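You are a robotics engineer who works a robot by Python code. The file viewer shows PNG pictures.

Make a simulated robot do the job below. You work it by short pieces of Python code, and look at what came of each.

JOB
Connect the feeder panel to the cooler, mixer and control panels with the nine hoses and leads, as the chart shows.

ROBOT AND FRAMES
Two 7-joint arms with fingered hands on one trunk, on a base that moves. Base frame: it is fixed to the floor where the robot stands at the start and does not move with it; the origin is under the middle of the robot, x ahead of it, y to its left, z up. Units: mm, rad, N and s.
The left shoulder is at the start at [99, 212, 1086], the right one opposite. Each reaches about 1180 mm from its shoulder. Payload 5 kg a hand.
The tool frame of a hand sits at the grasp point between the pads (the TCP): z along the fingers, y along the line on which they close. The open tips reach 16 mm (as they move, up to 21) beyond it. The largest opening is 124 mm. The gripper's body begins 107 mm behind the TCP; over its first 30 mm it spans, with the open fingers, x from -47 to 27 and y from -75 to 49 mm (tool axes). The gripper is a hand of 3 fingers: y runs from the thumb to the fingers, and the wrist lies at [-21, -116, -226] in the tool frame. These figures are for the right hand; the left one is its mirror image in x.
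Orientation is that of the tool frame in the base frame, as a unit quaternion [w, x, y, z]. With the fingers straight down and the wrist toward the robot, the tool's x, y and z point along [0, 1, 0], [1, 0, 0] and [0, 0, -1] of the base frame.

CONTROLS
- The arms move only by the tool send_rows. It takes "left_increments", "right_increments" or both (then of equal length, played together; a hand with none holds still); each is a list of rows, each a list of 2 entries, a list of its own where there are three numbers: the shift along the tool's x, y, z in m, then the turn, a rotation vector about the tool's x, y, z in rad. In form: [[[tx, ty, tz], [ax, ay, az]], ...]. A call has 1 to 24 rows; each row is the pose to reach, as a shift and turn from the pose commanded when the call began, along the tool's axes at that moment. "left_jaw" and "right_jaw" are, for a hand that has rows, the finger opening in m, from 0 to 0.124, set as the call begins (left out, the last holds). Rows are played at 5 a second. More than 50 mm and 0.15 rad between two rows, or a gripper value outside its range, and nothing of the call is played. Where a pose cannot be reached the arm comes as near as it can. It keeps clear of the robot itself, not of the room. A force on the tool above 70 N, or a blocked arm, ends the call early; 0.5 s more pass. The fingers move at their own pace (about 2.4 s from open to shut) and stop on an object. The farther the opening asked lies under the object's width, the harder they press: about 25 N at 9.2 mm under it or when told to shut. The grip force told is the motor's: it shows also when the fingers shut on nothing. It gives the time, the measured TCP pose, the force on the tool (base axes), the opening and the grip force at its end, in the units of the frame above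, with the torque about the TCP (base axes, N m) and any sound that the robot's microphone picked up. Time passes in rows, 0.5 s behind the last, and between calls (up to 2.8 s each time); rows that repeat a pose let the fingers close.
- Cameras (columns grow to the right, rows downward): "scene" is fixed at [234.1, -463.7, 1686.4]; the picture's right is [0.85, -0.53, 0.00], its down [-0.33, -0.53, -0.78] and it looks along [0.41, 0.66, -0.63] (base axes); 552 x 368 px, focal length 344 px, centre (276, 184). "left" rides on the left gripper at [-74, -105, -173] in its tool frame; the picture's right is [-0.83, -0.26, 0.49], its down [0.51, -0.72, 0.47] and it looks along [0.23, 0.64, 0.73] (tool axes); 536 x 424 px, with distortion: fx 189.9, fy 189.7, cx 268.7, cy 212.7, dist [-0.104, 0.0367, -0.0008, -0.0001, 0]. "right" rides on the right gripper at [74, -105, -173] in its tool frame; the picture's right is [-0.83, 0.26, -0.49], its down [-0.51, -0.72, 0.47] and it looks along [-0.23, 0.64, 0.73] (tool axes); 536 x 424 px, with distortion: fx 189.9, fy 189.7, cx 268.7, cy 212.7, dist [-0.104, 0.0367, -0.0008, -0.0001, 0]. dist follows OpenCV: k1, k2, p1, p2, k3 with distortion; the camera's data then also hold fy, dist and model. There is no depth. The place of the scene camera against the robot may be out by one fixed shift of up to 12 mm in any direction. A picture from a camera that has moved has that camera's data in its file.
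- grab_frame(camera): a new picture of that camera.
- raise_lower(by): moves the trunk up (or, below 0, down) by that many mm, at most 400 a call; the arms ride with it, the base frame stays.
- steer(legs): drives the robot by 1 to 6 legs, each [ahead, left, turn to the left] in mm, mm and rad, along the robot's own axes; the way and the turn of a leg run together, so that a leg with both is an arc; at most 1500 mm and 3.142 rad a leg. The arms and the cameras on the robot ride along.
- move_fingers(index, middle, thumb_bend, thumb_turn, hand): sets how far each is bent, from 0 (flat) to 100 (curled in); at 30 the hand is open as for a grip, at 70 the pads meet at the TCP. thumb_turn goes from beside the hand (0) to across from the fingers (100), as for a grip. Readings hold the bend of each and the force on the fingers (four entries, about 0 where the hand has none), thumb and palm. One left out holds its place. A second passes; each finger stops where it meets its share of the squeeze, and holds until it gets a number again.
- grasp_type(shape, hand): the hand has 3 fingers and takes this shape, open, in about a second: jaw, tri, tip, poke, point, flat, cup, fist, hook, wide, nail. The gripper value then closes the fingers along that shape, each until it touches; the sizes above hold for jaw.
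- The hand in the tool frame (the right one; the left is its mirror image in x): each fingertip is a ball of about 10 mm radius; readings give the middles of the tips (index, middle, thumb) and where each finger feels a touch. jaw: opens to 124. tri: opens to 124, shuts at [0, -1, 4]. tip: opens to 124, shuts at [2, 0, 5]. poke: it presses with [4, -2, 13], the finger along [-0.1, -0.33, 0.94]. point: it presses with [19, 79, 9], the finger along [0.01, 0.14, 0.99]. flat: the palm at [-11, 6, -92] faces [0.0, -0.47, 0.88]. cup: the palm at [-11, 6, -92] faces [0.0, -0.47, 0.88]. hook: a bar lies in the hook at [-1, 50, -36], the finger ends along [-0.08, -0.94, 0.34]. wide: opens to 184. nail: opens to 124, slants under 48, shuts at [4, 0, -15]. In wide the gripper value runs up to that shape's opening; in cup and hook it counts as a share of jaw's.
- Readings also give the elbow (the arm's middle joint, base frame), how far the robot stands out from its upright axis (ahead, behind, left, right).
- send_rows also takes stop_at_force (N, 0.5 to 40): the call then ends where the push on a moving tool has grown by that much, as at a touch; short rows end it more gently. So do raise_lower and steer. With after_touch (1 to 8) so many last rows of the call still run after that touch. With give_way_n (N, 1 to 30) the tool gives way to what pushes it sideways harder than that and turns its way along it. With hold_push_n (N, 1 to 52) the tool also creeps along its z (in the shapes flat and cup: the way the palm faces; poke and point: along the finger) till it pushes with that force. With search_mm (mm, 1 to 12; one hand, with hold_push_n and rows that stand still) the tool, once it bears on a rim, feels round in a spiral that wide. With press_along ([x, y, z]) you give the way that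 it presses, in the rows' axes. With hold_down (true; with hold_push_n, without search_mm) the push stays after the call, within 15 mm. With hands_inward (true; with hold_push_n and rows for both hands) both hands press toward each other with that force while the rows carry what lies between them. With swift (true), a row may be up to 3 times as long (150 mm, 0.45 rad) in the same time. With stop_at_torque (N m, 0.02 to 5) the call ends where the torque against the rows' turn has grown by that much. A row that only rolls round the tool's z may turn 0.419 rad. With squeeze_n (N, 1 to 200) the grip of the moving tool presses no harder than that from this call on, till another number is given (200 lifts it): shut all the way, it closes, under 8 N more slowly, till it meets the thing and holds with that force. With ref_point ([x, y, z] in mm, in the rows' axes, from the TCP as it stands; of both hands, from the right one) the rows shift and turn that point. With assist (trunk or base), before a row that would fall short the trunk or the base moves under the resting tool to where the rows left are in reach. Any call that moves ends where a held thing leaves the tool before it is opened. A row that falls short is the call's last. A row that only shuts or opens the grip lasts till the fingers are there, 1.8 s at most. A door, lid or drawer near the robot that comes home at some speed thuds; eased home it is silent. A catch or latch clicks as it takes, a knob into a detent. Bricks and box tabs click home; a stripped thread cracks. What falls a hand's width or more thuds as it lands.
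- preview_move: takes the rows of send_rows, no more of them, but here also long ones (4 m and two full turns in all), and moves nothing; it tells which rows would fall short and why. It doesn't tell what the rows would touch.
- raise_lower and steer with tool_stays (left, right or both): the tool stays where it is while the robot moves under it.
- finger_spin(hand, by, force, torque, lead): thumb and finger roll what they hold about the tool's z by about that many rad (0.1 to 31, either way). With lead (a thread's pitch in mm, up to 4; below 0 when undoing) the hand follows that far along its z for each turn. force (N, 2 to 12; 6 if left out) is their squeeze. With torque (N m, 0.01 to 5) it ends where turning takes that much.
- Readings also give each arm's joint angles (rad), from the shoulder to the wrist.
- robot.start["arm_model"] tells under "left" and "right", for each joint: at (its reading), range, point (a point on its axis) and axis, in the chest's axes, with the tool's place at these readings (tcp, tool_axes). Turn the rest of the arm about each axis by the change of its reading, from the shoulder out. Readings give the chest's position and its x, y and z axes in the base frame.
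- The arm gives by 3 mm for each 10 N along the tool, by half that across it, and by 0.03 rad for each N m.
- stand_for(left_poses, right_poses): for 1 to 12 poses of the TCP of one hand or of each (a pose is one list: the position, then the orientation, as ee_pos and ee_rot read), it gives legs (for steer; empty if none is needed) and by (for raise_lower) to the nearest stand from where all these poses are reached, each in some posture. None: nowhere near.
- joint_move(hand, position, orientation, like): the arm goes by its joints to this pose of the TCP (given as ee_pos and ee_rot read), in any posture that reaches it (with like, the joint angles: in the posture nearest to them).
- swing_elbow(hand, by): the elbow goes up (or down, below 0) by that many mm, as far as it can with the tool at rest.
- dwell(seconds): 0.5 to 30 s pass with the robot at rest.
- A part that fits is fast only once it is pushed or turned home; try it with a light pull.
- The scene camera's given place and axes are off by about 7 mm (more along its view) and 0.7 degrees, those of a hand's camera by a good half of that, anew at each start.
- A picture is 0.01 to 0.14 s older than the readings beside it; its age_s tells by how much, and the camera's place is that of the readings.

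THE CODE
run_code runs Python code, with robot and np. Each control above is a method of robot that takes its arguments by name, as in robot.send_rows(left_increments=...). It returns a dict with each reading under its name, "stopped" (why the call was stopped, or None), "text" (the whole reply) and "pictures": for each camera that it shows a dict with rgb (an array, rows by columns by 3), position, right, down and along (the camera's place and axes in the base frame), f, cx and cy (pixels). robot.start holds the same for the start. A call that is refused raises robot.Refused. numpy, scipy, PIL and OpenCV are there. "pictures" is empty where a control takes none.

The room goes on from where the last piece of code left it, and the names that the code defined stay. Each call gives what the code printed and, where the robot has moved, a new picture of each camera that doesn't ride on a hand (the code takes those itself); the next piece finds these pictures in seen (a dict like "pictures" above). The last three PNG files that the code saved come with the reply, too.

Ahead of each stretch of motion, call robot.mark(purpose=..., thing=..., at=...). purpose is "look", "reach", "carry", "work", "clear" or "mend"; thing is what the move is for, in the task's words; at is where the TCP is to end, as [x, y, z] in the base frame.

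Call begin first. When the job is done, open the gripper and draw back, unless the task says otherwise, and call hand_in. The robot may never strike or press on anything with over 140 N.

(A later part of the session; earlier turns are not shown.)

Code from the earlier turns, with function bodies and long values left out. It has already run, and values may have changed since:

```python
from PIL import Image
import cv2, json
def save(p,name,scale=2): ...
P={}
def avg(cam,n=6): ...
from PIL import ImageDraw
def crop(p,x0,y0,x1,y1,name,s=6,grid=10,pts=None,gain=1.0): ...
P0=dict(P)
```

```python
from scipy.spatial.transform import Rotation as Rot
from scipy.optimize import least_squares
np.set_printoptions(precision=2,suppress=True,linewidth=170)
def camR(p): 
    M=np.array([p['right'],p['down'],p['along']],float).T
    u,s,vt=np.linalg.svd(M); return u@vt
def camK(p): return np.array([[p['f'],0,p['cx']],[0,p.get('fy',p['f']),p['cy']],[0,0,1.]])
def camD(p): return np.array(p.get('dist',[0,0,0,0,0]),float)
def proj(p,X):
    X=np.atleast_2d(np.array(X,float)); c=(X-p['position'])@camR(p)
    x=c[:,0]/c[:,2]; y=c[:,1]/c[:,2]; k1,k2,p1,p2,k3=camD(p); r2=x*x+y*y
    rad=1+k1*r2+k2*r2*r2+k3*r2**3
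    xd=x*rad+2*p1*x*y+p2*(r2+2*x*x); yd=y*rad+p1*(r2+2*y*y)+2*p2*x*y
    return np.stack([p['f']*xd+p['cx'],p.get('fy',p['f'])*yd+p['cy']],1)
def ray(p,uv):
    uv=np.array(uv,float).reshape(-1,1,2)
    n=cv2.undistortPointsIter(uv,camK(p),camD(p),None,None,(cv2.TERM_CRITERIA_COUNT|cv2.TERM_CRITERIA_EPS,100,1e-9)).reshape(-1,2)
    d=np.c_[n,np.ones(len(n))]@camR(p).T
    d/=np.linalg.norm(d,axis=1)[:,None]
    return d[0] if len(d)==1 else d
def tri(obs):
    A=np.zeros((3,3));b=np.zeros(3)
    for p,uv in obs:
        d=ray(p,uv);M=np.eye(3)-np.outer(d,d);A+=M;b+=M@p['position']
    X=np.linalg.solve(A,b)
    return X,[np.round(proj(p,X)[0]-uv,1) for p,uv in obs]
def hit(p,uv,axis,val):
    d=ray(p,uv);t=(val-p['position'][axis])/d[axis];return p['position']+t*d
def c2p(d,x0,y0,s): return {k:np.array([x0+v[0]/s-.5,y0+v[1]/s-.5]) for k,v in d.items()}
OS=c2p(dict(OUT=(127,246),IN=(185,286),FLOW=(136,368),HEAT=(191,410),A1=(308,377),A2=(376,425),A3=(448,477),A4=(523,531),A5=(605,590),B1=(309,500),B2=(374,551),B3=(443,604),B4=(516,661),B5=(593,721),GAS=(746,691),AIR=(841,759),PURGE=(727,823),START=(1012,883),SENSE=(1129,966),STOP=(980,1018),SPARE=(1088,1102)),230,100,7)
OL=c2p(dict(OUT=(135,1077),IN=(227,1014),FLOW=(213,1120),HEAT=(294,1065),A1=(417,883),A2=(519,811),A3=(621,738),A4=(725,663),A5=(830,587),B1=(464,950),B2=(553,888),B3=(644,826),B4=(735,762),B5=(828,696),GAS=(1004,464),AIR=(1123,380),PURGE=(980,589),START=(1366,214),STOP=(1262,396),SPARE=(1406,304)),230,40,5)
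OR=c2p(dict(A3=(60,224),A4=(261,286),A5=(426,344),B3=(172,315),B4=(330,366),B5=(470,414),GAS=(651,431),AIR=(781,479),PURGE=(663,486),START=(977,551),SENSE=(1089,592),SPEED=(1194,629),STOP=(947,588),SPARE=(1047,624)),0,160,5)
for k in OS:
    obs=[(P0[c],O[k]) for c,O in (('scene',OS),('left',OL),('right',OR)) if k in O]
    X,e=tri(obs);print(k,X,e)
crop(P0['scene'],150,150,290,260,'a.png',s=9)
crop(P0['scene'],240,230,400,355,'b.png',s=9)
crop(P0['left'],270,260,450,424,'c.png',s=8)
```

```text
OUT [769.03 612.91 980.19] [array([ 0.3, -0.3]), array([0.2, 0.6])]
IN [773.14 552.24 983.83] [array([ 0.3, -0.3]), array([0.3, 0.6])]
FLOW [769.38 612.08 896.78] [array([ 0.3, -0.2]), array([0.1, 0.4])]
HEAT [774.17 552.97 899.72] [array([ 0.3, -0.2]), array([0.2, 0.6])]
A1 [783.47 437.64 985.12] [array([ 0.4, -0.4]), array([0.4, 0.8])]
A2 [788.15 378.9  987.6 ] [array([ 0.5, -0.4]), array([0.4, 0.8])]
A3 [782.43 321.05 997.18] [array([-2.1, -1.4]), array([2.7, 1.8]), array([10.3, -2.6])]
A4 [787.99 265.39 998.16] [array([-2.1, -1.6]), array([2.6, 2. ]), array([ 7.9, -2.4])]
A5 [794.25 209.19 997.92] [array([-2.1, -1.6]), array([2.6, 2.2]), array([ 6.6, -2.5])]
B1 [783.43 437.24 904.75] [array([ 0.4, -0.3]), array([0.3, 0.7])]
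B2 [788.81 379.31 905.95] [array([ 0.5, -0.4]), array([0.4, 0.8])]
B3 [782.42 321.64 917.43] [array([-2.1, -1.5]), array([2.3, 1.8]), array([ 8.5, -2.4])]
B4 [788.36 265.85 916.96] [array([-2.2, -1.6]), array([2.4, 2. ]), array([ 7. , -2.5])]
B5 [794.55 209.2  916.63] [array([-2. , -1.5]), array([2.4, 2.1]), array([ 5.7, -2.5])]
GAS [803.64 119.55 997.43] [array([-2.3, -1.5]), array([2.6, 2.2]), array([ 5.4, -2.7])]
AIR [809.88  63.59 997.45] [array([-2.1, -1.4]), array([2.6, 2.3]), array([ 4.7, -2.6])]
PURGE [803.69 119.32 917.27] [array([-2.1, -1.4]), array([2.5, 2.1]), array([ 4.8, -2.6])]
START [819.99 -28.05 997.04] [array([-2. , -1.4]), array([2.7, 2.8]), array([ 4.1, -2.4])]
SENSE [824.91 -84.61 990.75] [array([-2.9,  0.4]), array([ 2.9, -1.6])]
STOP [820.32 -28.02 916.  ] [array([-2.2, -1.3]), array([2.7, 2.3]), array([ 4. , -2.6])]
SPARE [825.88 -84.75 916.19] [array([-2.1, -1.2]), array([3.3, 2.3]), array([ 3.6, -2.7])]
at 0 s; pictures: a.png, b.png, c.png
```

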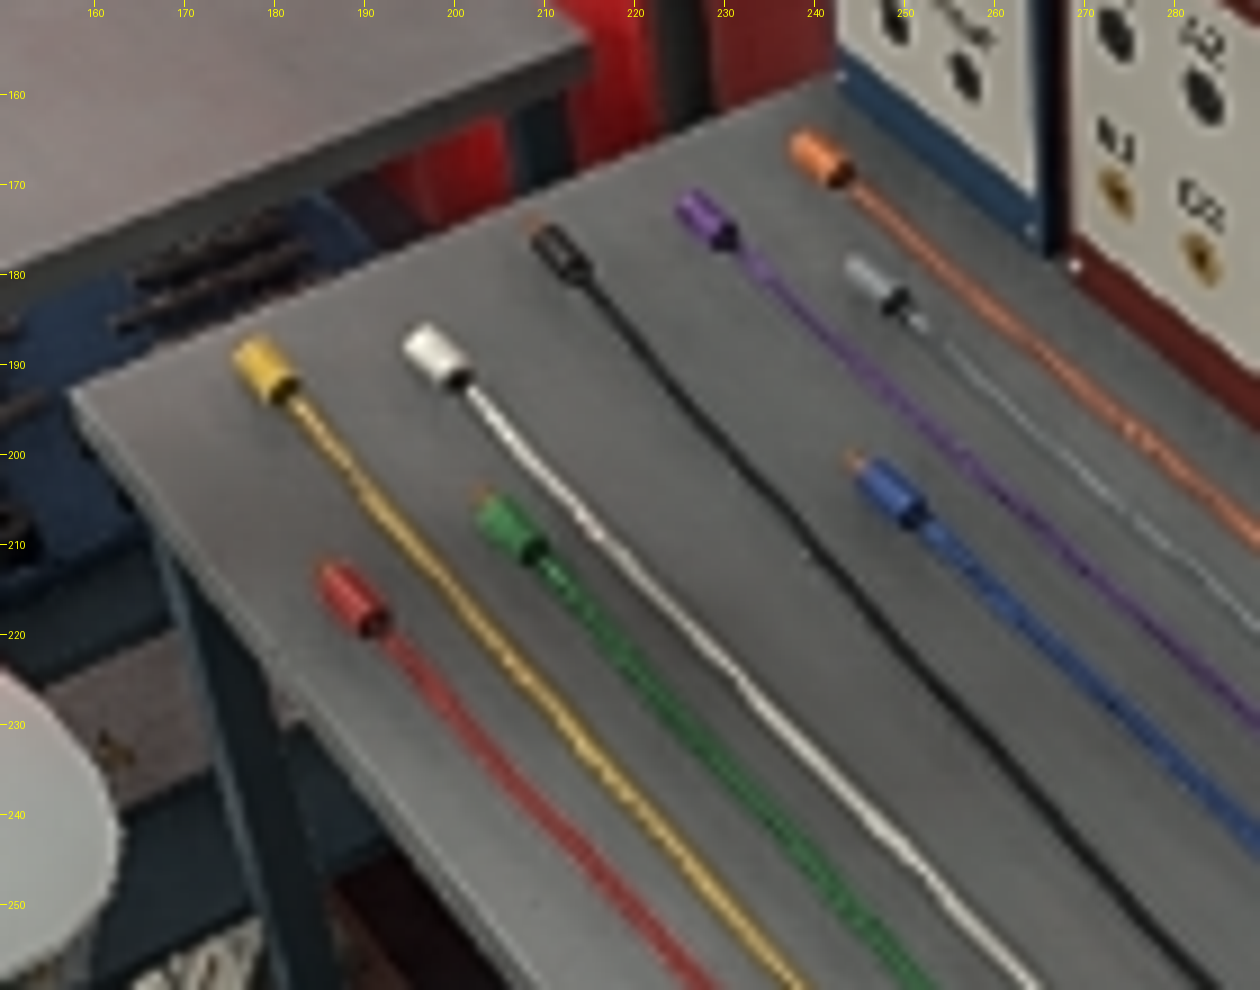

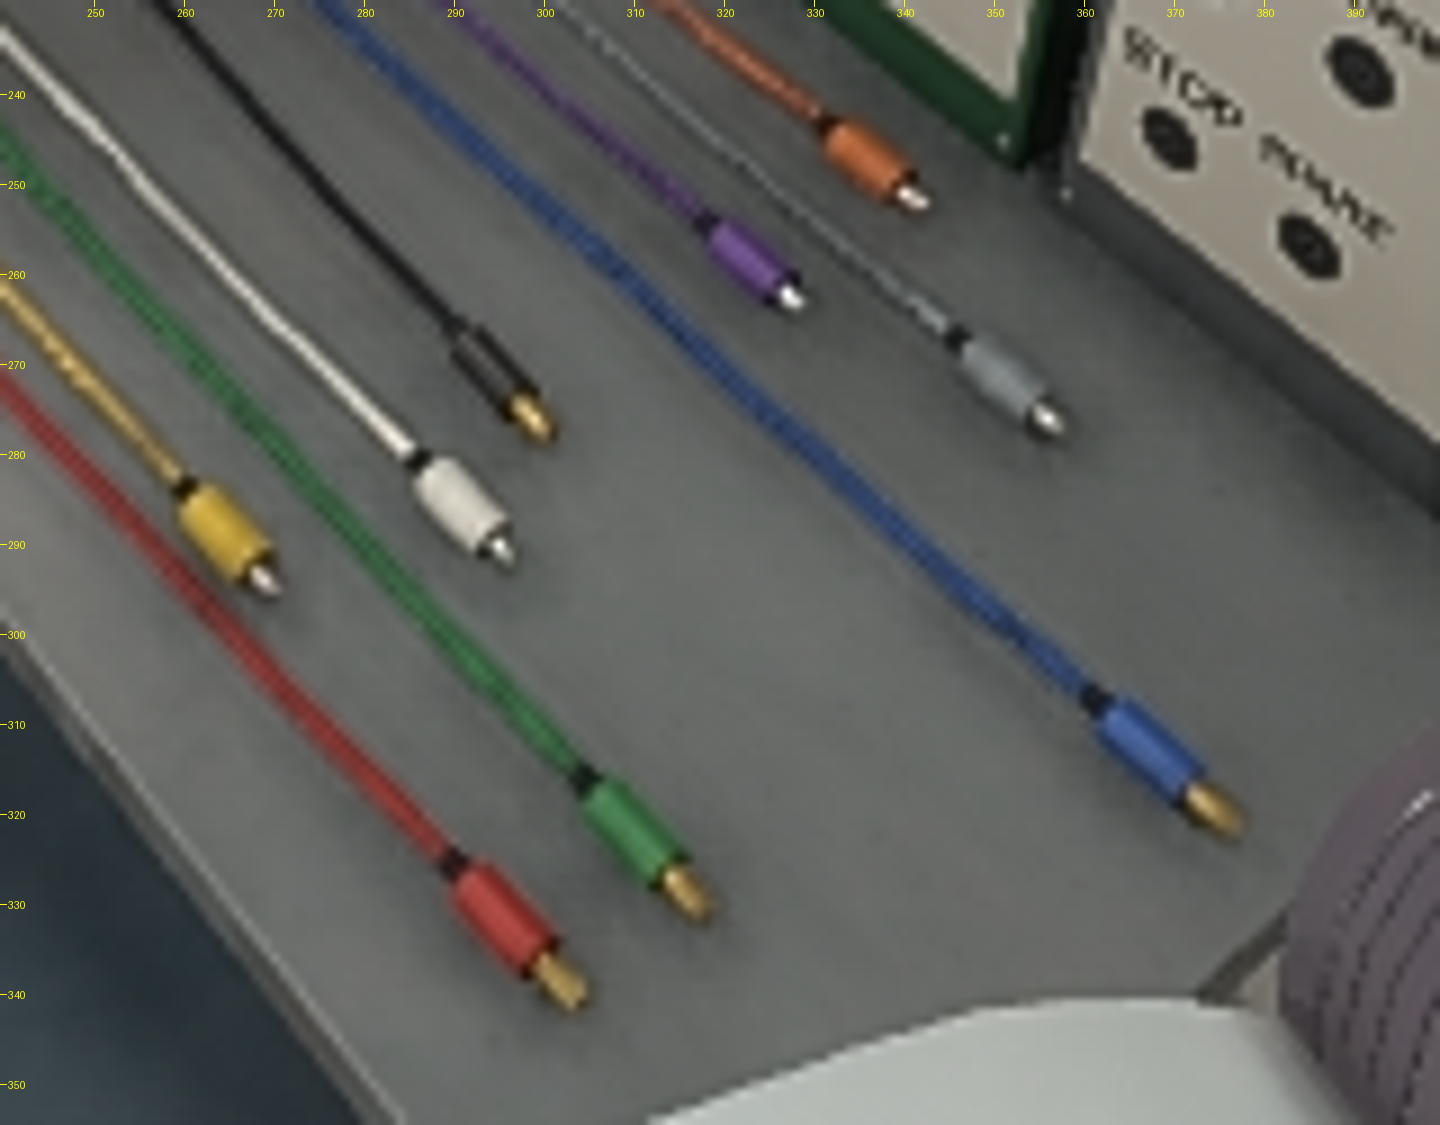

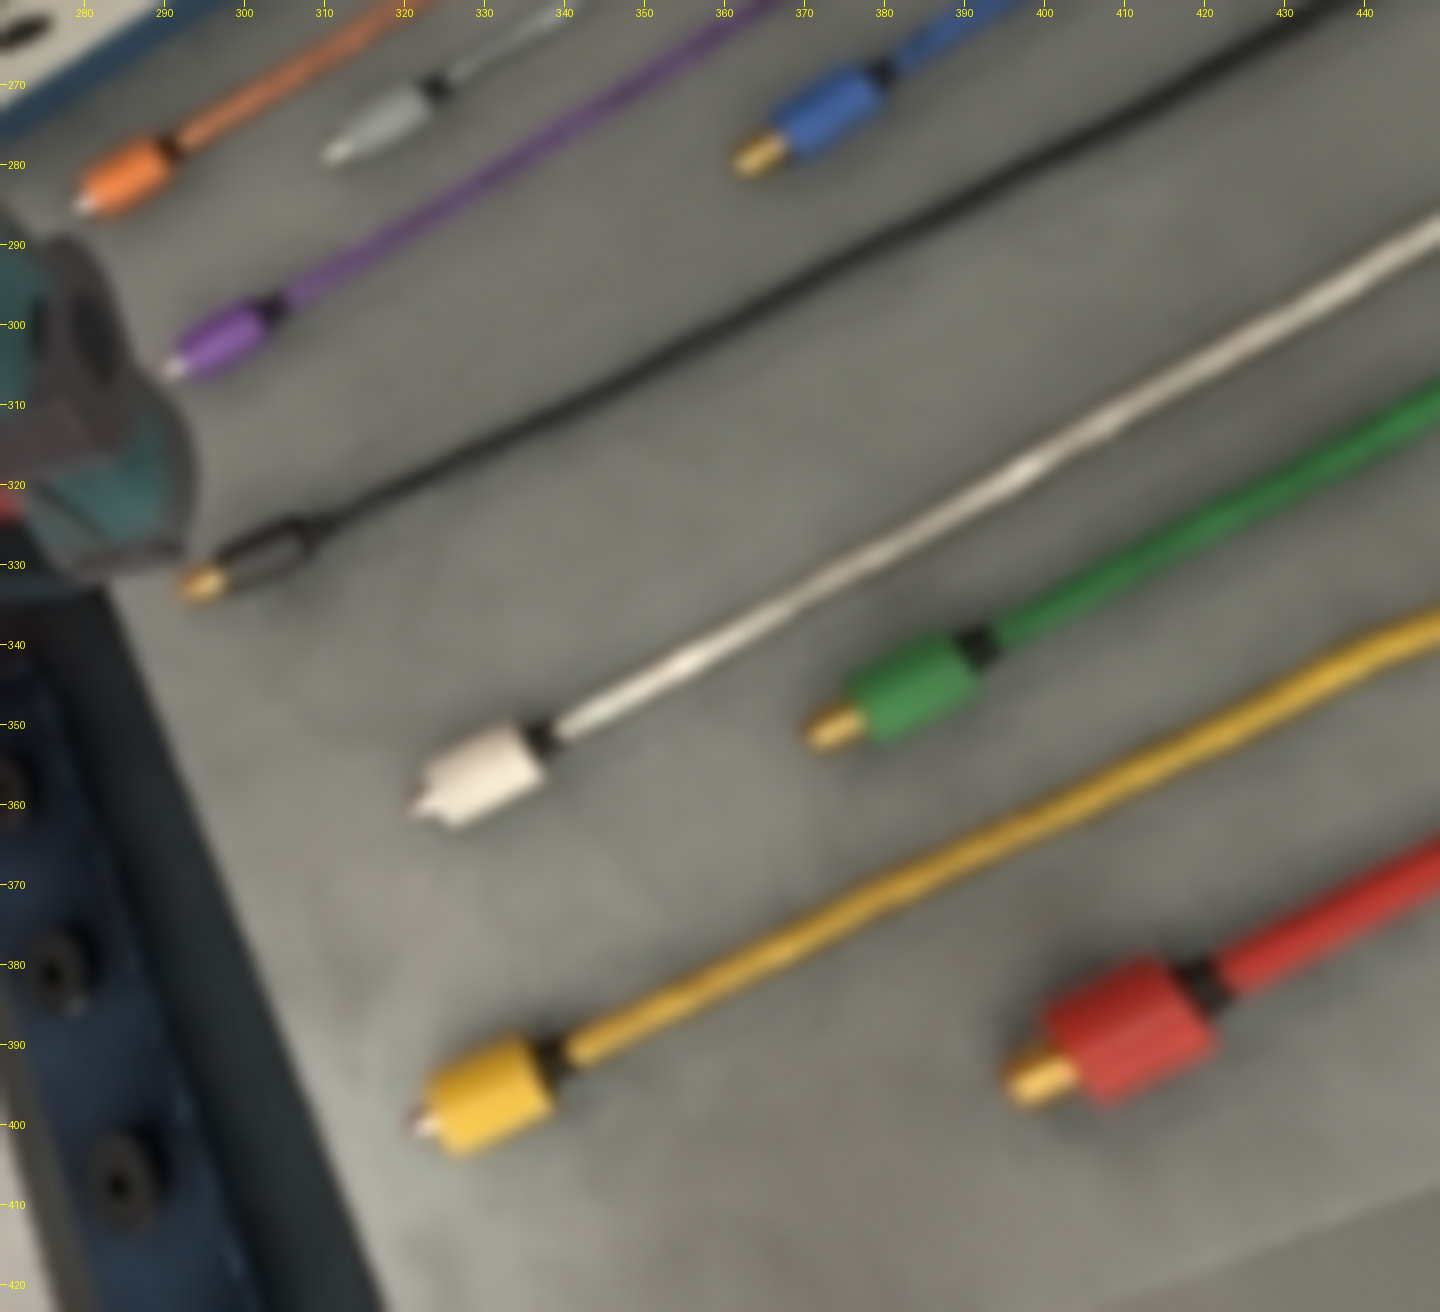

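```python
PS={};PL={};PR={}
PS.update(c2p(dict(orangeL=(818,155),greyL=(873,281),purpleL=(705,216),blackL=(558,255),whiteL=(434,356),yellowL=(264,369),greenL=(507,525),redL=(349,596),blueL=(889,491),
 orangeLc=(838,173),greyLc=(895,300),purpleLc=(724,235),whiteLc=(456,376),yellowLc=(284,389),greenLc=(534,548),redLc=(374,620),blueLc=(913,512),blackLc=(578,272)),150,150,9))
PS.update(c2p(dict(orangeR=(867,162),purpleR=(748,259),greyR=(1002,381),blackR=(493,372),whiteR=(462,505),yellowR=(226,533),greenR=(634,833),redR=(505,914),blueR=(1151,752),
 orangeRc=(826,125),purpleRc=(707,222),greyRc=(957,338),blackRc=(456,330),whiteRc=(418,460),yellowRc=(186,489),greenRc=(584,777),redRc=(454,861),blueRc=(1096,700)),240,230,9))
PL.update(c2p(dict(orangeL=(125,179),greyL=(388,122),purpleL=(221,342),blackL=(263,554),whiteL=(482,776),yellowL=(489,1096),greenL=(911,688),redL=(1129,1031),blueL=(829,111),
 orangeLc=(170,149),greyLc=(434,89),purpleLc=(270,308),whiteLc=(540,739),yellowLc=(549,1057),greenLc=(977,646),redLc=(1198,985),blueLc=(881,74),blackLc=(313,528)),270,260,8))
PL.update(c2p(dict(orangeR=(1133,636),greyR=(1410,545),purpleR=(1290,695),orangeRc=(1097,660),greyRc=(1353,574),purpleRc=(1243,720)),230,40,5))
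PR.update(c2p(dict(orangeR=(741,627),greyR=(885,741),purpleR=(690,754),blueR=(1049,926),blackR=(506,988),whiteR=(520,1134),greenR=(775,1265),orangeRc=(705,615),greyRc=(848,730),purpleRc=(649,743),blueRc=(1012,916),whiteRc=(461,1131),greenRc=(722,1260)),0,160,5))
def adj(p,d):
    q=dict(p);R=camR(p);q['position']=p['position']+R@d[:3];R2=R@Rot.from_rotvec(d[3:]).as_matrix()
    q['right'],q['down'],q['along']=R2.T;return q
socks=list(OS)+['SPEED']; plugs=list(PS)
top=['OUT','IN','A1','A2','A3','A4','A5','GAS','AIR','START','SENSE','SPEED']
col=dict(FLOW='OUT',HEAT='IN',B1='A1',B2='A2',B3='A3',B4='A4',B5='A5',PURGE='GAS',STOP='START',SPARE='SENSE')
def unpack(x):
    cams={c:x[6*i:6*i+6] for i,c in enumerate(['scene','left','right'])}
    x0,th,zt,zb,zp=x[18:23]
    u=np.array([-np.sin(th),np.cos(th),0]);o=np.array([x0,0,0])
    s=dict(zip(top,x[23:23+len(top)]))
    W={k:o+u*s[col.get(k,k)]+np.array([0,0,zt if k in top else zb]) for k in socks}
    y=x[23+len(top):].reshape(-1,2)
    for k,v in zip(plugs,y): W[k]=np.r_[v,zp]
    return cams,W
def res(x):
    cams,W=unpack(x);r=[]
    for c,O in (('scene',{**OS,**PS}),('left',{**OL,**PL}),('right',{**OR,**PR})):
        q=adj(P0[c],cams[c]);ks=list(O)
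        w=np.array([1/.25 if k in socks else 1/.6 for k in ks])[:,None]
        r.append(((proj(q,[W[k] for k in ks])-np.array([O[k] for k in ks]))*w).ravel())
        sp,sr=(np.array([5,5,7.]),.007) if c=='scene' else (np.array([2.3,2.3,3.]),.004)
        r.append(cams[c][:3]/sp);r.append(cams[c][3:]/sr)
    return np.concatenate(r)
x=np.r_[np.zeros(18),815,.09,990,910,840,[612,552,437,379,321,265,209,119,63,-28,-85,-142],np.concatenate([hit(P0['scene'],PS[k],2,840)[:2] for k in plugs])]
sol=least_squares(res,x,x_scale='jac');cams,W=unpack(sol.x)
print(sol.cost,len(sol.fun),sol.x[18:23+len(top)],sol.x[19])
cov=np.linalg.inv(sol.jac.T@sol.jac);print(np.sqrt(np.diag(cov))[18:35])
for c in cams: print(c,cams[c][:3],np.degrees(cams[c][3:]))
for k in W: print(k,W[k])
```

```text
33.787966176415566 274 [ 814.59    0.11 1000.11  920.22  859.23  604.08  548.28  438.31  381.97  325.55  270.27  213.6   123.74   67.66  -23.86  -80.2  -136.96] 0.10664632603178927
[2.42 0.   3.33 3.78 4.08 3.18 2.89 2.39 2.18 2.01 1.88 1.81 1.83 1.92 2.17 2.4  2.71]
scene [-5.01 -1.88  4.23] [ 0.29 -0.25 -0.05]
left [ 1.66  1.84 -0.22] [-0.5   0.31  0.16]
right [ 1.9  -2.19  0.93] [0.4  0.37 0.14]
OUT [ 750.29  600.65 1000.11]
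IN [ 756.23  545.17 1000.11]
FLOW [750.29 600.65 920.22]
HEAT [756.23 545.17 920.22]
A1 [ 767.93  435.82 1000.11]
A2 [ 773.93  379.8  1000.11]
A3 [ 779.94  323.7  1000.11]
A4 [ 785.82  268.74 1000.11]
A5 [ 791.85  212.39 1000.11]
B1 [767.93 435.82 920.22]
B2 [773.93 379.8  920.22]
B3 [779.94 323.7  920.22]
B4 [785.82 268.74 920.22]
B5 [791.85 212.39 920.22]
GAS [ 801.42  123.04 1000.11]
AIR [ 807.39   67.27 1000.11]
PURGE [801.42 123.04 920.22]
START [ 817.13  -23.73 1000.11]
SENSE [ 823.13  -79.74 1000.11]
STOP [817.13 -23.73 920.22]
SPARE [823.13 -79.74 920.22]
SPEED [ 829.17 -136.18 1000.11]
orangeL [709.15 603.78 859.23]
greyL [686.4  507.33 859.23]
purpleL [644.23 589.75 859.23]
blackL [579.42 600.01 859.23]
whiteL [506.14 560.05 859.23]
yellowL [442.02 589.98 859.23]
greenL [491.89 443.8  859.23]
redL [423.74 438.61 859.23]
blueL [628.87 382.93 859.23]
orangeLc [711.23 584.32 859.23]
greyLc [689.01 488.83 859.23]
purpleLc [646.91 570.1  859.23]
whiteLc [509.43 540.74 859.23]
yellowLc [445.62 571.11 859.23]
greenLc [495.25 424.14 859.23]
redLc [427.69 420.22 859.23]
blueLc [631.45 364.77 859.23]
blackLc [581.06 581.87 859.23]
orangeR [767.88  59.37 859.23]
purpleR [705.49  45.86 859.23]
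greyR [745.23 -36.83 859.23]
blackR [605.95  54.93 859.23]
whiteR [568.78  17.02 859.23]
yellowR [501.57  45.51 859.23]
greenR [ 550.21 -101.39  859.23]
redR [ 505.97 -102.28  859.23]
blueR [ 694.09 -159.96  859.23]
orangeRc [766.01  79.19 859.23]
purpleRc [703.93  66.08 859.23]
greyRc [744.1  -15.73 859.23]
blackRc [605.23  73.1  859.23]
whiteRc [566.68  37.17 859.23]
yellowRc [498.91  66.03 859.23]
greenRc [548.53 -79.91 859.23]
redRc [502.47 -81.72 859.23]
blueRc [ 692.29 -138.89  859.23]
at 0 s; pictures: none, as the robot has not moved
```

```python
import time
CAM=dict(cams); TH=sol.x[19]; X0=sol.x[18]
N=np.array([np.cos(TH),np.sin(TH),0]);U=np.array([-np.sin(TH),np.cos(TH),0]);Z=np.array([0,0,1.]);O=np.array([X0,0,0])
def sdz(X): X=np.array(X,float)-O; return np.stack([X@U,-X@N,X@Z],-1)
def xyz(s,d,z): return O+s*U-d*N+z*Z
for k in W:
    if k in plugs: print(k,sdz(W[k]))
S=adj(P0['scene'],CAM['scene']);L=adj(P0['left'],CAM['left']);Rr=adj(P0['right'],CAM['right'])
print('table corners',sdz(hit(S,(157.5,193),2,848)),sdz(hit(S,(283.5,354.5),2,848)),sdz(hit(S,(373,340),2,848)),sdz(hit(Rr,(233,320),2,848)),sdz(hit(Rr,(214,395),2,848)))
def hitpanel(p,uv,d=0):
    r=ray(p,uv);t=((O-d*N-p['position'])@N)/(r@N);return p['position']+t*r
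for nm,uv in dict(feedTL=(267.5,126.5),feedTR=(327.5,164.5),feedBL=(268,180),feedBR=(321,222.5),coolTL=(238.5,107),coolBL=(242,159),mixBR=(352.5,248.5)).items(): print(nm,sdz(hitpanel(S,uv)))
X,e=tri([(S,(352.5,170.5)),(L,(445.5,70)),(Rr,(148.5,220.5))]);print('chart BR',sdz(X),e)
crop(P0['scene'],150,5,265,125,'a.png',s=10)
crop(P0['right'],215,140,400,345,'b.png',s=6,gain=1.4)
crop(P0['left'],130,140,320,345,'c.png',s=6,gain=1.2)
```

```text
orangeL [611.57  40.57 859.23]
greyL [518.09  73.46 859.23]
purpleL [604.53 106.62 859.23]
blackL [621.64 169.97 859.23]
whiteL [589.7  247.08 859.23]
yellowL [626.29 307.65 859.23]
greenL [475.63 273.63 859.23]
redL [477.72 341.94 859.23]
blueL [400.53 143.9  859.23]
orangeLc [592.    40.57 859.23]
greyLc [499.42  72.84 859.23]
purpleLc [584.71 106.05 859.23]
whiteLc [570.15 245.87 859.23]
yellowLc [607.14 306.08 859.23]
greenLc [455.72 272.38 859.23]
redLc [459.01 339.97 859.23]
blueLc [382.19 143.27 859.23]
blackLc [603.42 170.27 859.23]
orangeR [ 64.01  40.12 859.23]
purpleR [ 57.21 103.6  859.23]
greyR [-29.24  72.89 859.23]
blackR [ 76.82 201.6  859.23]
whiteR [ 43.09 242.6  859.23]
yellowR [ 78.57 306.4  859.23]
greenR [-72.68 273.67 859.23]
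redR [-68.84 317.75 859.23]
blueR [-146.23  136.84  859.23]
orangeRc [ 83.91  39.88 859.23]
purpleRc [ 77.48 103.   859.23]
greyRc [ -8.14  71.76 859.23]
blackRc [ 94.97 200.39 859.23]
whiteRc [ 63.34 242.55 859.23]
yellowRc [ 99.26 306.86 859.23]
greenRc [-51.14 273.06 859.23]
redRc [-48.03 319.04 859.23]
blueRc [-125.08  136.39  859.23]
table corners [674.95 374.37 848.  ] [-91.71 374.81 848.  ] [-200.2   176.09  848.  ] [-198.91   60.53  848.  ] [-198.21  239.22  848.  ]
feedTL [ 471.47   -0.   1094.36]
feedTR [ 173.32   -0.   1097.89]
feedBL [475.17   0.   854.88]
feedBR [173.48  -0.   857.18]
coolTL [ 658.17   -0.   1097.11]
coolBL [661.84   0.   854.29]
mixBR [ 30.39  -0.   855.28]
chart BR [  96.19  -20.43 1109.53] [array([-0.2,  0.5]), array([-0.7, -1. ]), array([-0.3,  0.3])]
at 0 s; pictures: a.png, b.png, c.png
```

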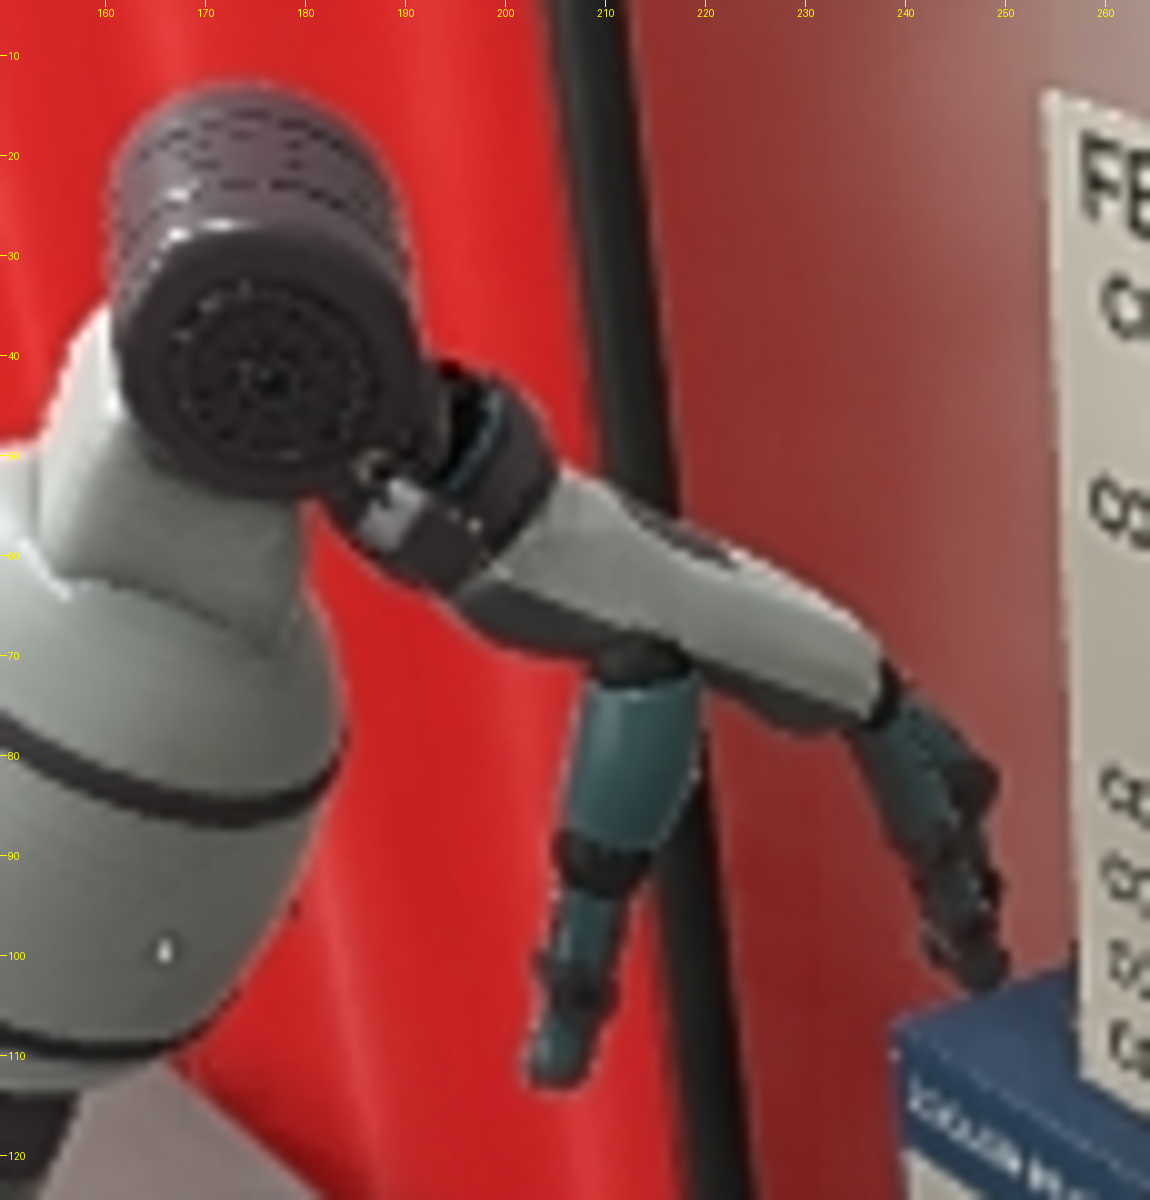

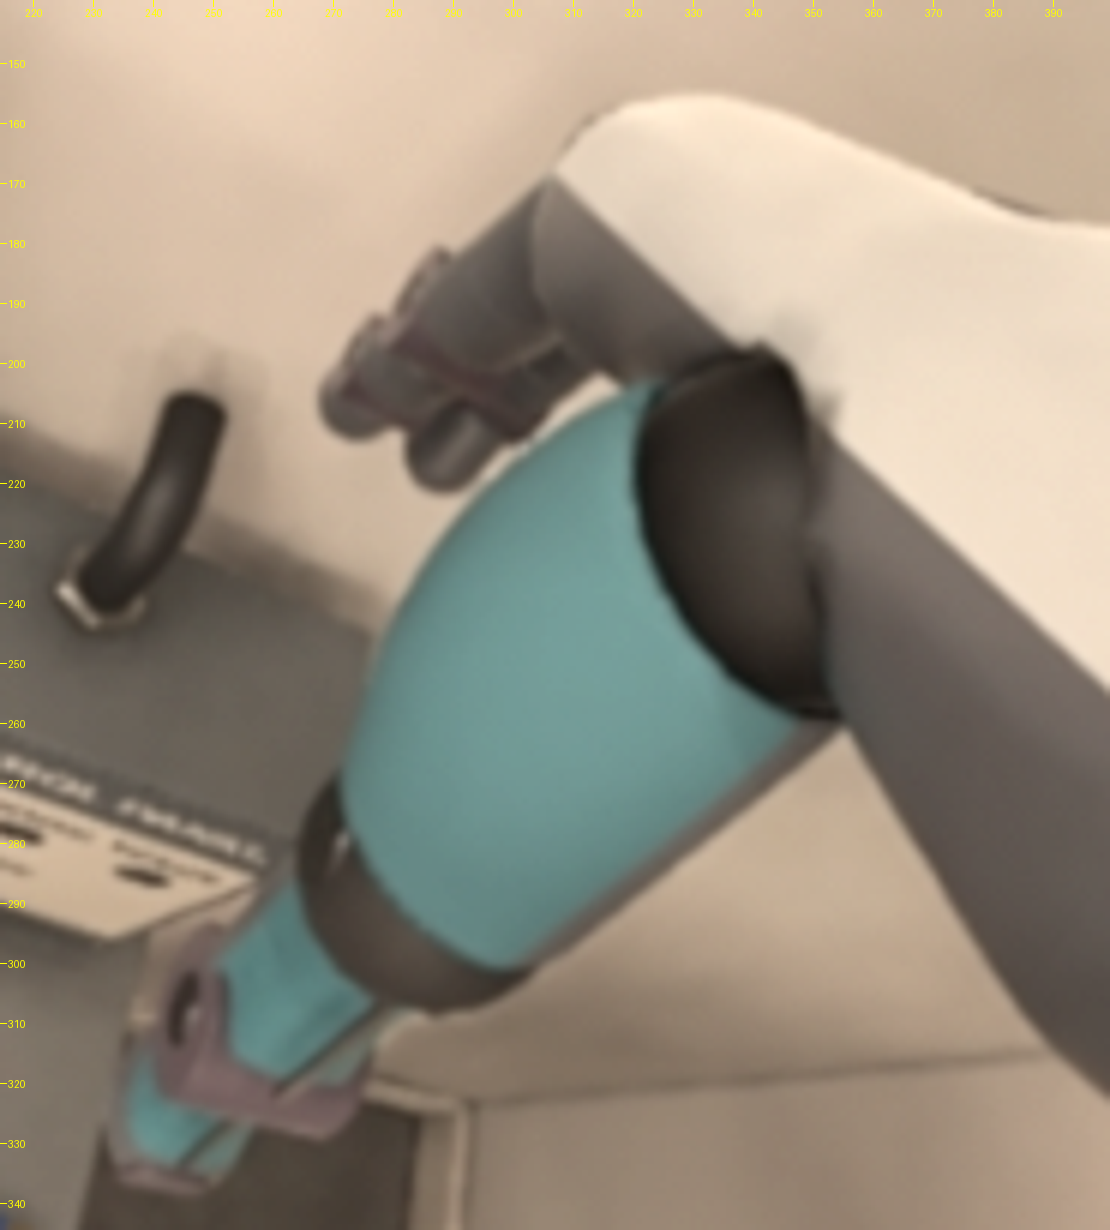

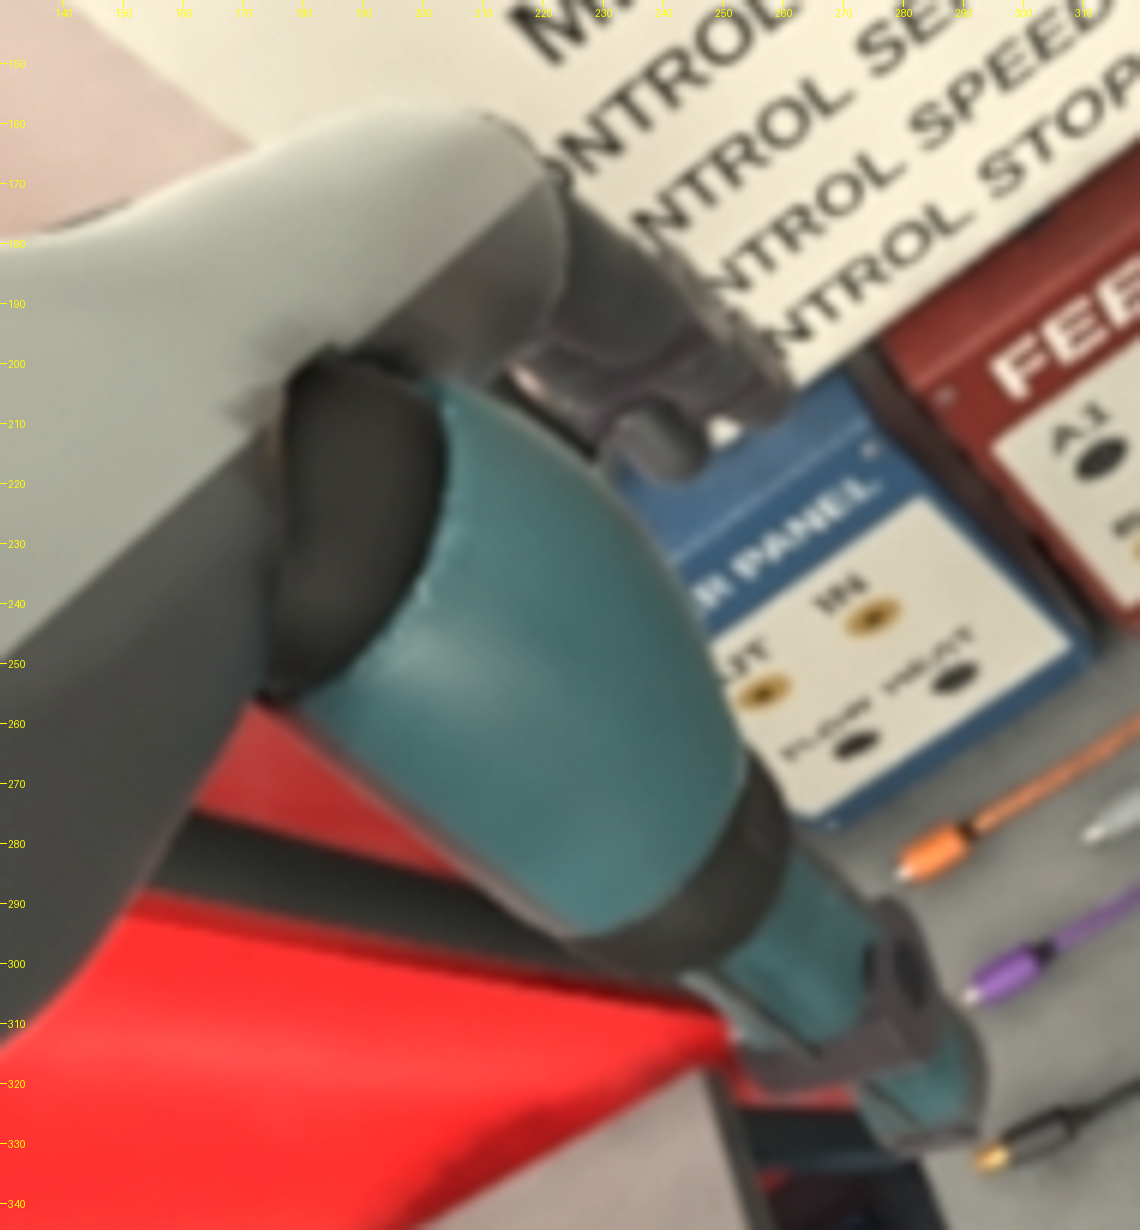

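```python
AM=robot.start['arm_model']
last=robot.start
def q2R(q): return Rot.from_quat([q[1],q[2],q[3],q[0]]).as_matrix()
def R2q(R): q=Rot.from_matrix(R).as_quat(); return [q[3],q[0],q[1],q[2]]
def rv(v): return Rot.from_rotvec(v).as_matrix()
def pose(r,h): return np.array(r[h+'_ee_pos'],float),q2R(r[h+'_ee_rot'])
def fk(h,q,r=None):
    r=r or last;m=AM[h];R=np.eye(3);t=np.zeros(3);pts=[]
    for i in range(7):
        a=np.array(m['axis'][i]);a/=np.linalg.norm(a);p=np.array(m['point'][i])
        pts.append(R@p+t)
        Ri=rv(a*(q[i]-m['at'][i]));t=t+R@(p-Ri@p);R=R@Ri
    C=np.array(r['chest axes']).T;c=np.array(r['chest position'])
    return c+C@(R@np.array(m['tcp'])+t),C@R@np.array(m['tool_axes']).T,np.array([c+C@p for p in pts])
def gripR(h,t,al,rho=0):
    t=np.array(t,float);t=t/np.linalg.norm(t);al=np.radians(al);up=Z-t*(Z@t);up/=np.linalg.norm(up)
    z=-np.cos(al)*up+np.sin(al)*t; x=(np.cos(al)*t+np.sin(al)*up)*(1 if h=='left' else -1)
    R=np.array([x,np.cross(z,x),z]).T
    return rv(t*np.radians(rho)*(-1 if h=='left' else 1))@R
def ik(h,p,R,q0=None,r=None,w=1.0):
    m=AM[h];lo,hi=np.array(m['range']).T;mid=(lo+hi)/2
    q0=np.clip(np.array(q0 if q0 is not None else m['at']),lo+.02,hi-.02)
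    def f(q):
        pp,RR,_=fk(h,q,r);return np.r_[pp-p,300*Rot.from_matrix(RR@R.T).as_rotvec(),w*((q-mid)/(hi-lo)*2)**3]
    s=least_squares(f,q0,bounds=(lo,hi));e=np.linalg.norm(s.fun[:6])
    return s.x,e,np.min(np.minimum(s.x-lo,hi-s.x))
print(fk('right',last['right_joint angles'])[2], gripR('right',-U,0,20))
for al in (20,40):
  print('alpha',al)
  for h,names in (('left',['orangeL','blueL','yellowL','redL']),('right',['orangeR','blueR','yellowR','redR'])):
    for k in names:
        q,e,mg=ik(h,W[k],gripR(h,U if h=='left' else -U,al));print(h,k,q,round(e,1),round(mg,2),'elbow',fk(h,q)[2][3].round(),'wr',fk(h,q)[2][5].round())
  for h,names in (('left',['OUT','FLOW','IN','B3','A5','B5']),('right',['B1','A2','GAS','STOP','SPEED'])):
    for k in names:
        q,e,mg=ik(h,W[k]-25*N,gripR(h,N,al));print(h,k,q,round(e,1),round(mg,2),'elbow',fk(h,q)[2][3].round(),'wr',fk(h,q)[2][5].round())
```

```text
[[  97.95 -128.8  1087.  ]
 [  97.95 -212.5  1087.  ]
 [ 226.74 -269.77 1114.01]
 [ 533.36 -377.97 1201.97]
 [ 596.41 -297.76 1306.07]
 [ 662.97  -93.74 1516.16]
 [ 696.    -93.74 1472.21]] [[-0.11  0.93  0.34]
 [ 0.99  0.1   0.04]
 [-0.    0.34 -0.94]]
alpha 20
left orangeL [ 1.61  1.45 -0.95  1.89  0.91 -1.22  0.5 ] 0.0 0.62 elbow [ 183.  682. 1055.] wr [ 600.  535. 1078.]
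left blueL [ 1.94  1.31 -1.31  2.32  0.81 -1.58  0.96] 0.0 0.19 elbow [ 250.  665. 1056.] wr [ 520.  314. 1078.]
left yellowL [ 1.68  2.09 -1.26  2.43  0.92 -0.93  0.7 ] 0.0 0.08 elbow [ -75.  644. 1198.] wr [ 333.  521. 1078.]
left redL [ 1.19  1.95 -0.71  2.51  1.06 -1.11  0.93] 68.2 0.0 elbow [  39.  665. 1232.] wr [ 383.  421. 1096.]
right orangeR [ 2.31  0.32 -1.71  1.79  0.94 -1.61  1.27] 0.0 0.4 elbow [ 562. -328. 1132.] wr [ 647.  104. 1078.]
right blueR [ 2.22  0.83 -1.61  2.19  0.85 -1.63  1.13] 0.0 0.32 elbow [ 448. -540. 1090.] wr [ 573. -116. 1078.]
right yellowR [ 2.56  0.23 -1.86  2.37  1.2  -1.74  1.9 ] 0.0 0.14 elbow [ 546. -287. 1241.] wr [ 380.   90. 1078.]
right redR [ 2.15  0.66 -1.54  2.51  0.96 -2.    1.49] 22.1 0.0 elbow [ 498. -477. 1068.] wr [ 409.  -43. 1082.]
left OUT [ 1.89  1.32 -0.87  1.37  2.02 -1.53 -1.48] 0.0 0.47 elbow [ 243.  668. 1065.] wr [ 656.  707. 1219.]
left FLOW [ 1.63  1.33 -0.73  1.41  2.01 -1.43 -1.55] 0.0 0.57 elbow [ 227.  670. 1036.] wr [ 656.  707. 1139.]
left IN [ 1.87  1.3  -0.85  1.48  2.   -1.48 -1.38] 0.0 0.53 elbow [ 249.  665. 1059.] wr [ 662.  652. 1219.]
left B3 [ 1.77  1.14 -0.9   1.8   1.77 -1.22 -1.01] 0.0 0.72 elbow [ 313.  633. 1012.] wr [ 686.  430. 1140.]
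left A5 [ 1.99  0.96 -0.99  1.81  1.7  -1.28 -0.76] 0.0 0.7 elbow [ 393.  587. 1042.] wr [ 698.  319. 1219.]
left B5 [ 1.85  0.99 -1.    1.85  1.63 -1.19 -0.8 ] 0.0 0.66 elbow [ 376.  593. 1006.] wr [ 698.  319. 1140.]
right B1 [ 2.14 -0.15 -1.37  1.2   1.37 -1.03 -0.44] 0.0 0.25 elbow [ 565. -104. 1067.] wr [ 699.  312. 1139.]
right A2 [ 2.21 -0.06 -1.29  1.29  1.44 -1.12 -0.45] 0.0 0.34 elbow [ 573. -151. 1103.] wr [ 705.  256. 1219.]
right GAS [ 2.1   0.4  -1.14  1.64  1.53 -1.24 -0.59] 0.0 0.77 elbow [ 550. -369. 1054.] wr [ 732.   -1. 1219.]
right STOP [ 1.94  0.65 -1.1   1.72  1.59 -1.21 -0.81] 0.0 0.79 elbow [ 488. -478. 1001.] wr [ 748. -148. 1139.]
right SPEED [ 2.03  0.79 -1.04  1.65  1.77 -1.33 -0.96] 0.0 0.68 elbow [ 456. -529. 1043.] wr [ 760. -260. 1219.]
alpha 40
left orangeL [ 1.72  1.37 -1.12  1.97  0.58 -1.43  0.5 ] 0.0 0.55 elbow [ 217.  673. 1042.] wr [ 608.  464. 1046.]
left blueL [ 2.16  1.16 -1.63  2.32  0.63 -1.85  0.93] 0.0 0.15 elbow [ 323.  635. 1075.] wr [ 527.  243. 1046.]
left yellowL [ 1.16  2.06 -0.92  2.51  0.55 -1.15  0.98] 9.9 0.0 elbow [  17.  646. 1271.] wr [ 349.  458. 1047.]
left redL [ 0.98  1.33 -0.35  2.51  0.65 -2.01  0.67] 90.5 0.0 elbow [173. 672. 979.] wr [ 433.  322. 1058.]
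right orangeR [ 2.42  0.13 -1.91  1.68  0.99 -1.75  1.2 ] 0.0 0.26 elbow [ 568. -242. 1179.] wr [ 639.  175. 1046.]
right blueR [ 2.4   0.63 -1.89  2.16  0.81 -1.8   1.16] 0.0 0.2 elbow [ 498. -468. 1155.] wr [ 565.  -44. 1046.]
right yellowR [ 2.66 -0.01 -1.98  2.24  1.37 -1.83  1.83] 0.0 0.18 elbow [ 532. -174. 1287.] wr [ 373.  161. 1046.]
right redR [ 2.66  0.33 -2.08  2.5   1.18 -1.85  1.77] 0.0 0.02 elbow [ 521. -336. 1277.] wr [ 377.   13. 1046.]
left OUT [ 1.12  1.33 -0.04  1.59  1.92 -1.3  -1.62] 0.0 0.7 elbow [ 183.  675. 1002.] wr [ 585.  699. 1187.]
left FLOW [ 0.89  1.25  0.11  1.61  1.86 -1.25 -1.68] 0.0 0.75 elbow [170. 666. 955.] wr [ 585.  699. 1107.]
left IN [ 1.16  1.32 -0.11  1.69  1.88 -1.24 -1.51] 0.0 0.77 elbow [ 190.  674. 1001.] wr [ 591.  644. 1187.]
left B3 [ 1.49  1.22 -0.68  2.    1.55 -0.95 -1.07] 0.0 0.51 elbow [256. 653. 988.] wr [ 615.  422. 1107.]
left A5 [ 1.83  1.05 -0.89  2.03  1.42 -1.07 -0.78] 0.0 0.48 elbow [ 351.  612. 1014.] wr [ 627.  311. 1187.]
left B5 [ 1.69  1.07 -0.9   2.05  1.33 -0.96 -0.8 ] 0.0 0.46 elbow [331. 617. 981.] wr [ 627.  311. 1107.]
right B1 [ 2.08 -0.1  -1.39  1.44  0.91 -0.97 -0.28] 0.0 0.3 elbow [ 568. -129. 1036.] wr [ 628.  304. 1107.]
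right A2 [ 2.16 -0.   -1.31  1.53  1.02 -1.05 -0.33] 0.0 0.4 elbow [ 576. -176. 1075.] wr [ 634.  248. 1187.]
right GAS [ 2.    0.46 -1.11  1.86  1.17 -1.12 -0.57] 0.0 0.65 elbow [ 535. -397. 1016.] wr [ 661.   -8. 1187.]
right STOP [ 1.81  0.73 -1.02  1.93  1.27 -1.02 -0.82] 0.0 0.58 elbow [ 453. -508.  960.] wr [ 677. -155. 1107.]
right SPEED [ 1.87  0.87 -0.9   1.88  1.53 -1.1  -1.01] 0.0 0.63 elbow [ 415. -562. 1000.] wr [ 689. -268. 1187.]
at 0 s; pictures: none, as the robot has not moved
```

```python
def ortho(p,s0,s1,d0,d1,z,res=4):
    # image: columns = decreasing s (robot's view from above), rows = increasing d
    ss=np.arange(s1,s0,-1/res);dd=np.arange(d0,d1,1/res);SS,DD=np.meshgrid(ss,dd)
    X=O+SS.reshape(-1,1)*U-DD.reshape(-1,1)*N+z*Z
    uv=proj(p,X).astype(np.float32);c=(X-p['position'])@camR(p);bad=(c[:,2]<1)|(np.hypot(c[:,0],c[:,1])>2.1*c[:,2]);uv[bad]=-10
    return cv2.remap(p['rgb'],uv[:,0].reshape(SS.shape),uv[:,1].reshape(SS.shape),cv2.INTER_CUBIC)
def orthoim(p,s0,s1,d0,d1,z,res=4,grid=10,gain=1.0,pts=None):
    a=np.clip(ortho(p,s0,s1,d0,d1,z,res).astype(float)*gain,0,255).astype(np.uint8);im=Image.fromarray(a);d=ImageDraw.Draw(im)
    for s in range(int(np.ceil(s0/grid))*grid,int(s1),grid):
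        x=(s1-s)*res;d.line([x,0,x,6],fill=(255,255,0));d.text((x-8,7),str(s),fill=(255,255,0))
    for dd in range(int(np.ceil(d0/grid))*grid,int(d1),grid):
        y=(dd-d0)*res;d.line([0,y,6,y],fill=(255,255,0));d.text((8,y-5),str(dd),fill=(255,255,0))
    for q in (pts or []):
        x=(s1-q[0])*res;y=(q[1]-d0)*res;d.line([x-5,y,x+5,y],fill=(0,255,255));d.line([x,y-5,x,y+5],fill=(0,255,255))
    return im
def tile(ims,nc,name):
    w=max(i.width for i in ims);h=max(i.height for i in ims);T=Image.new('RGB',(w*nc,h*((len(ims)+nc-1)//nc)))
    for k,i in enumerate(ims):T.paste(i,(w*(k%nc),h*(k//nc)))
    T.save(name)
ims=[]
for p,k in ((L,'redL'),(L,'greenL'),(L,'yellowL'),(L,'whiteL'),(Rr,'whiteR'),(Rr,'greenR'),(Rr,'orangeR'),(S,'redR'),(S,'whiteR')):
    s,d,z=sdz(W[k]);ims.append(orthoim(p,s-45,s+45,d-22,d+22,z,res=6,gain=1.2))
tile(ims,3,'a.png')
tile([orthoim(S,-220,700,-20,400,859,res=1.5,grid=50)],1,'b.png')
```

```text
at 0 s; pictures: a.png, b.png
```

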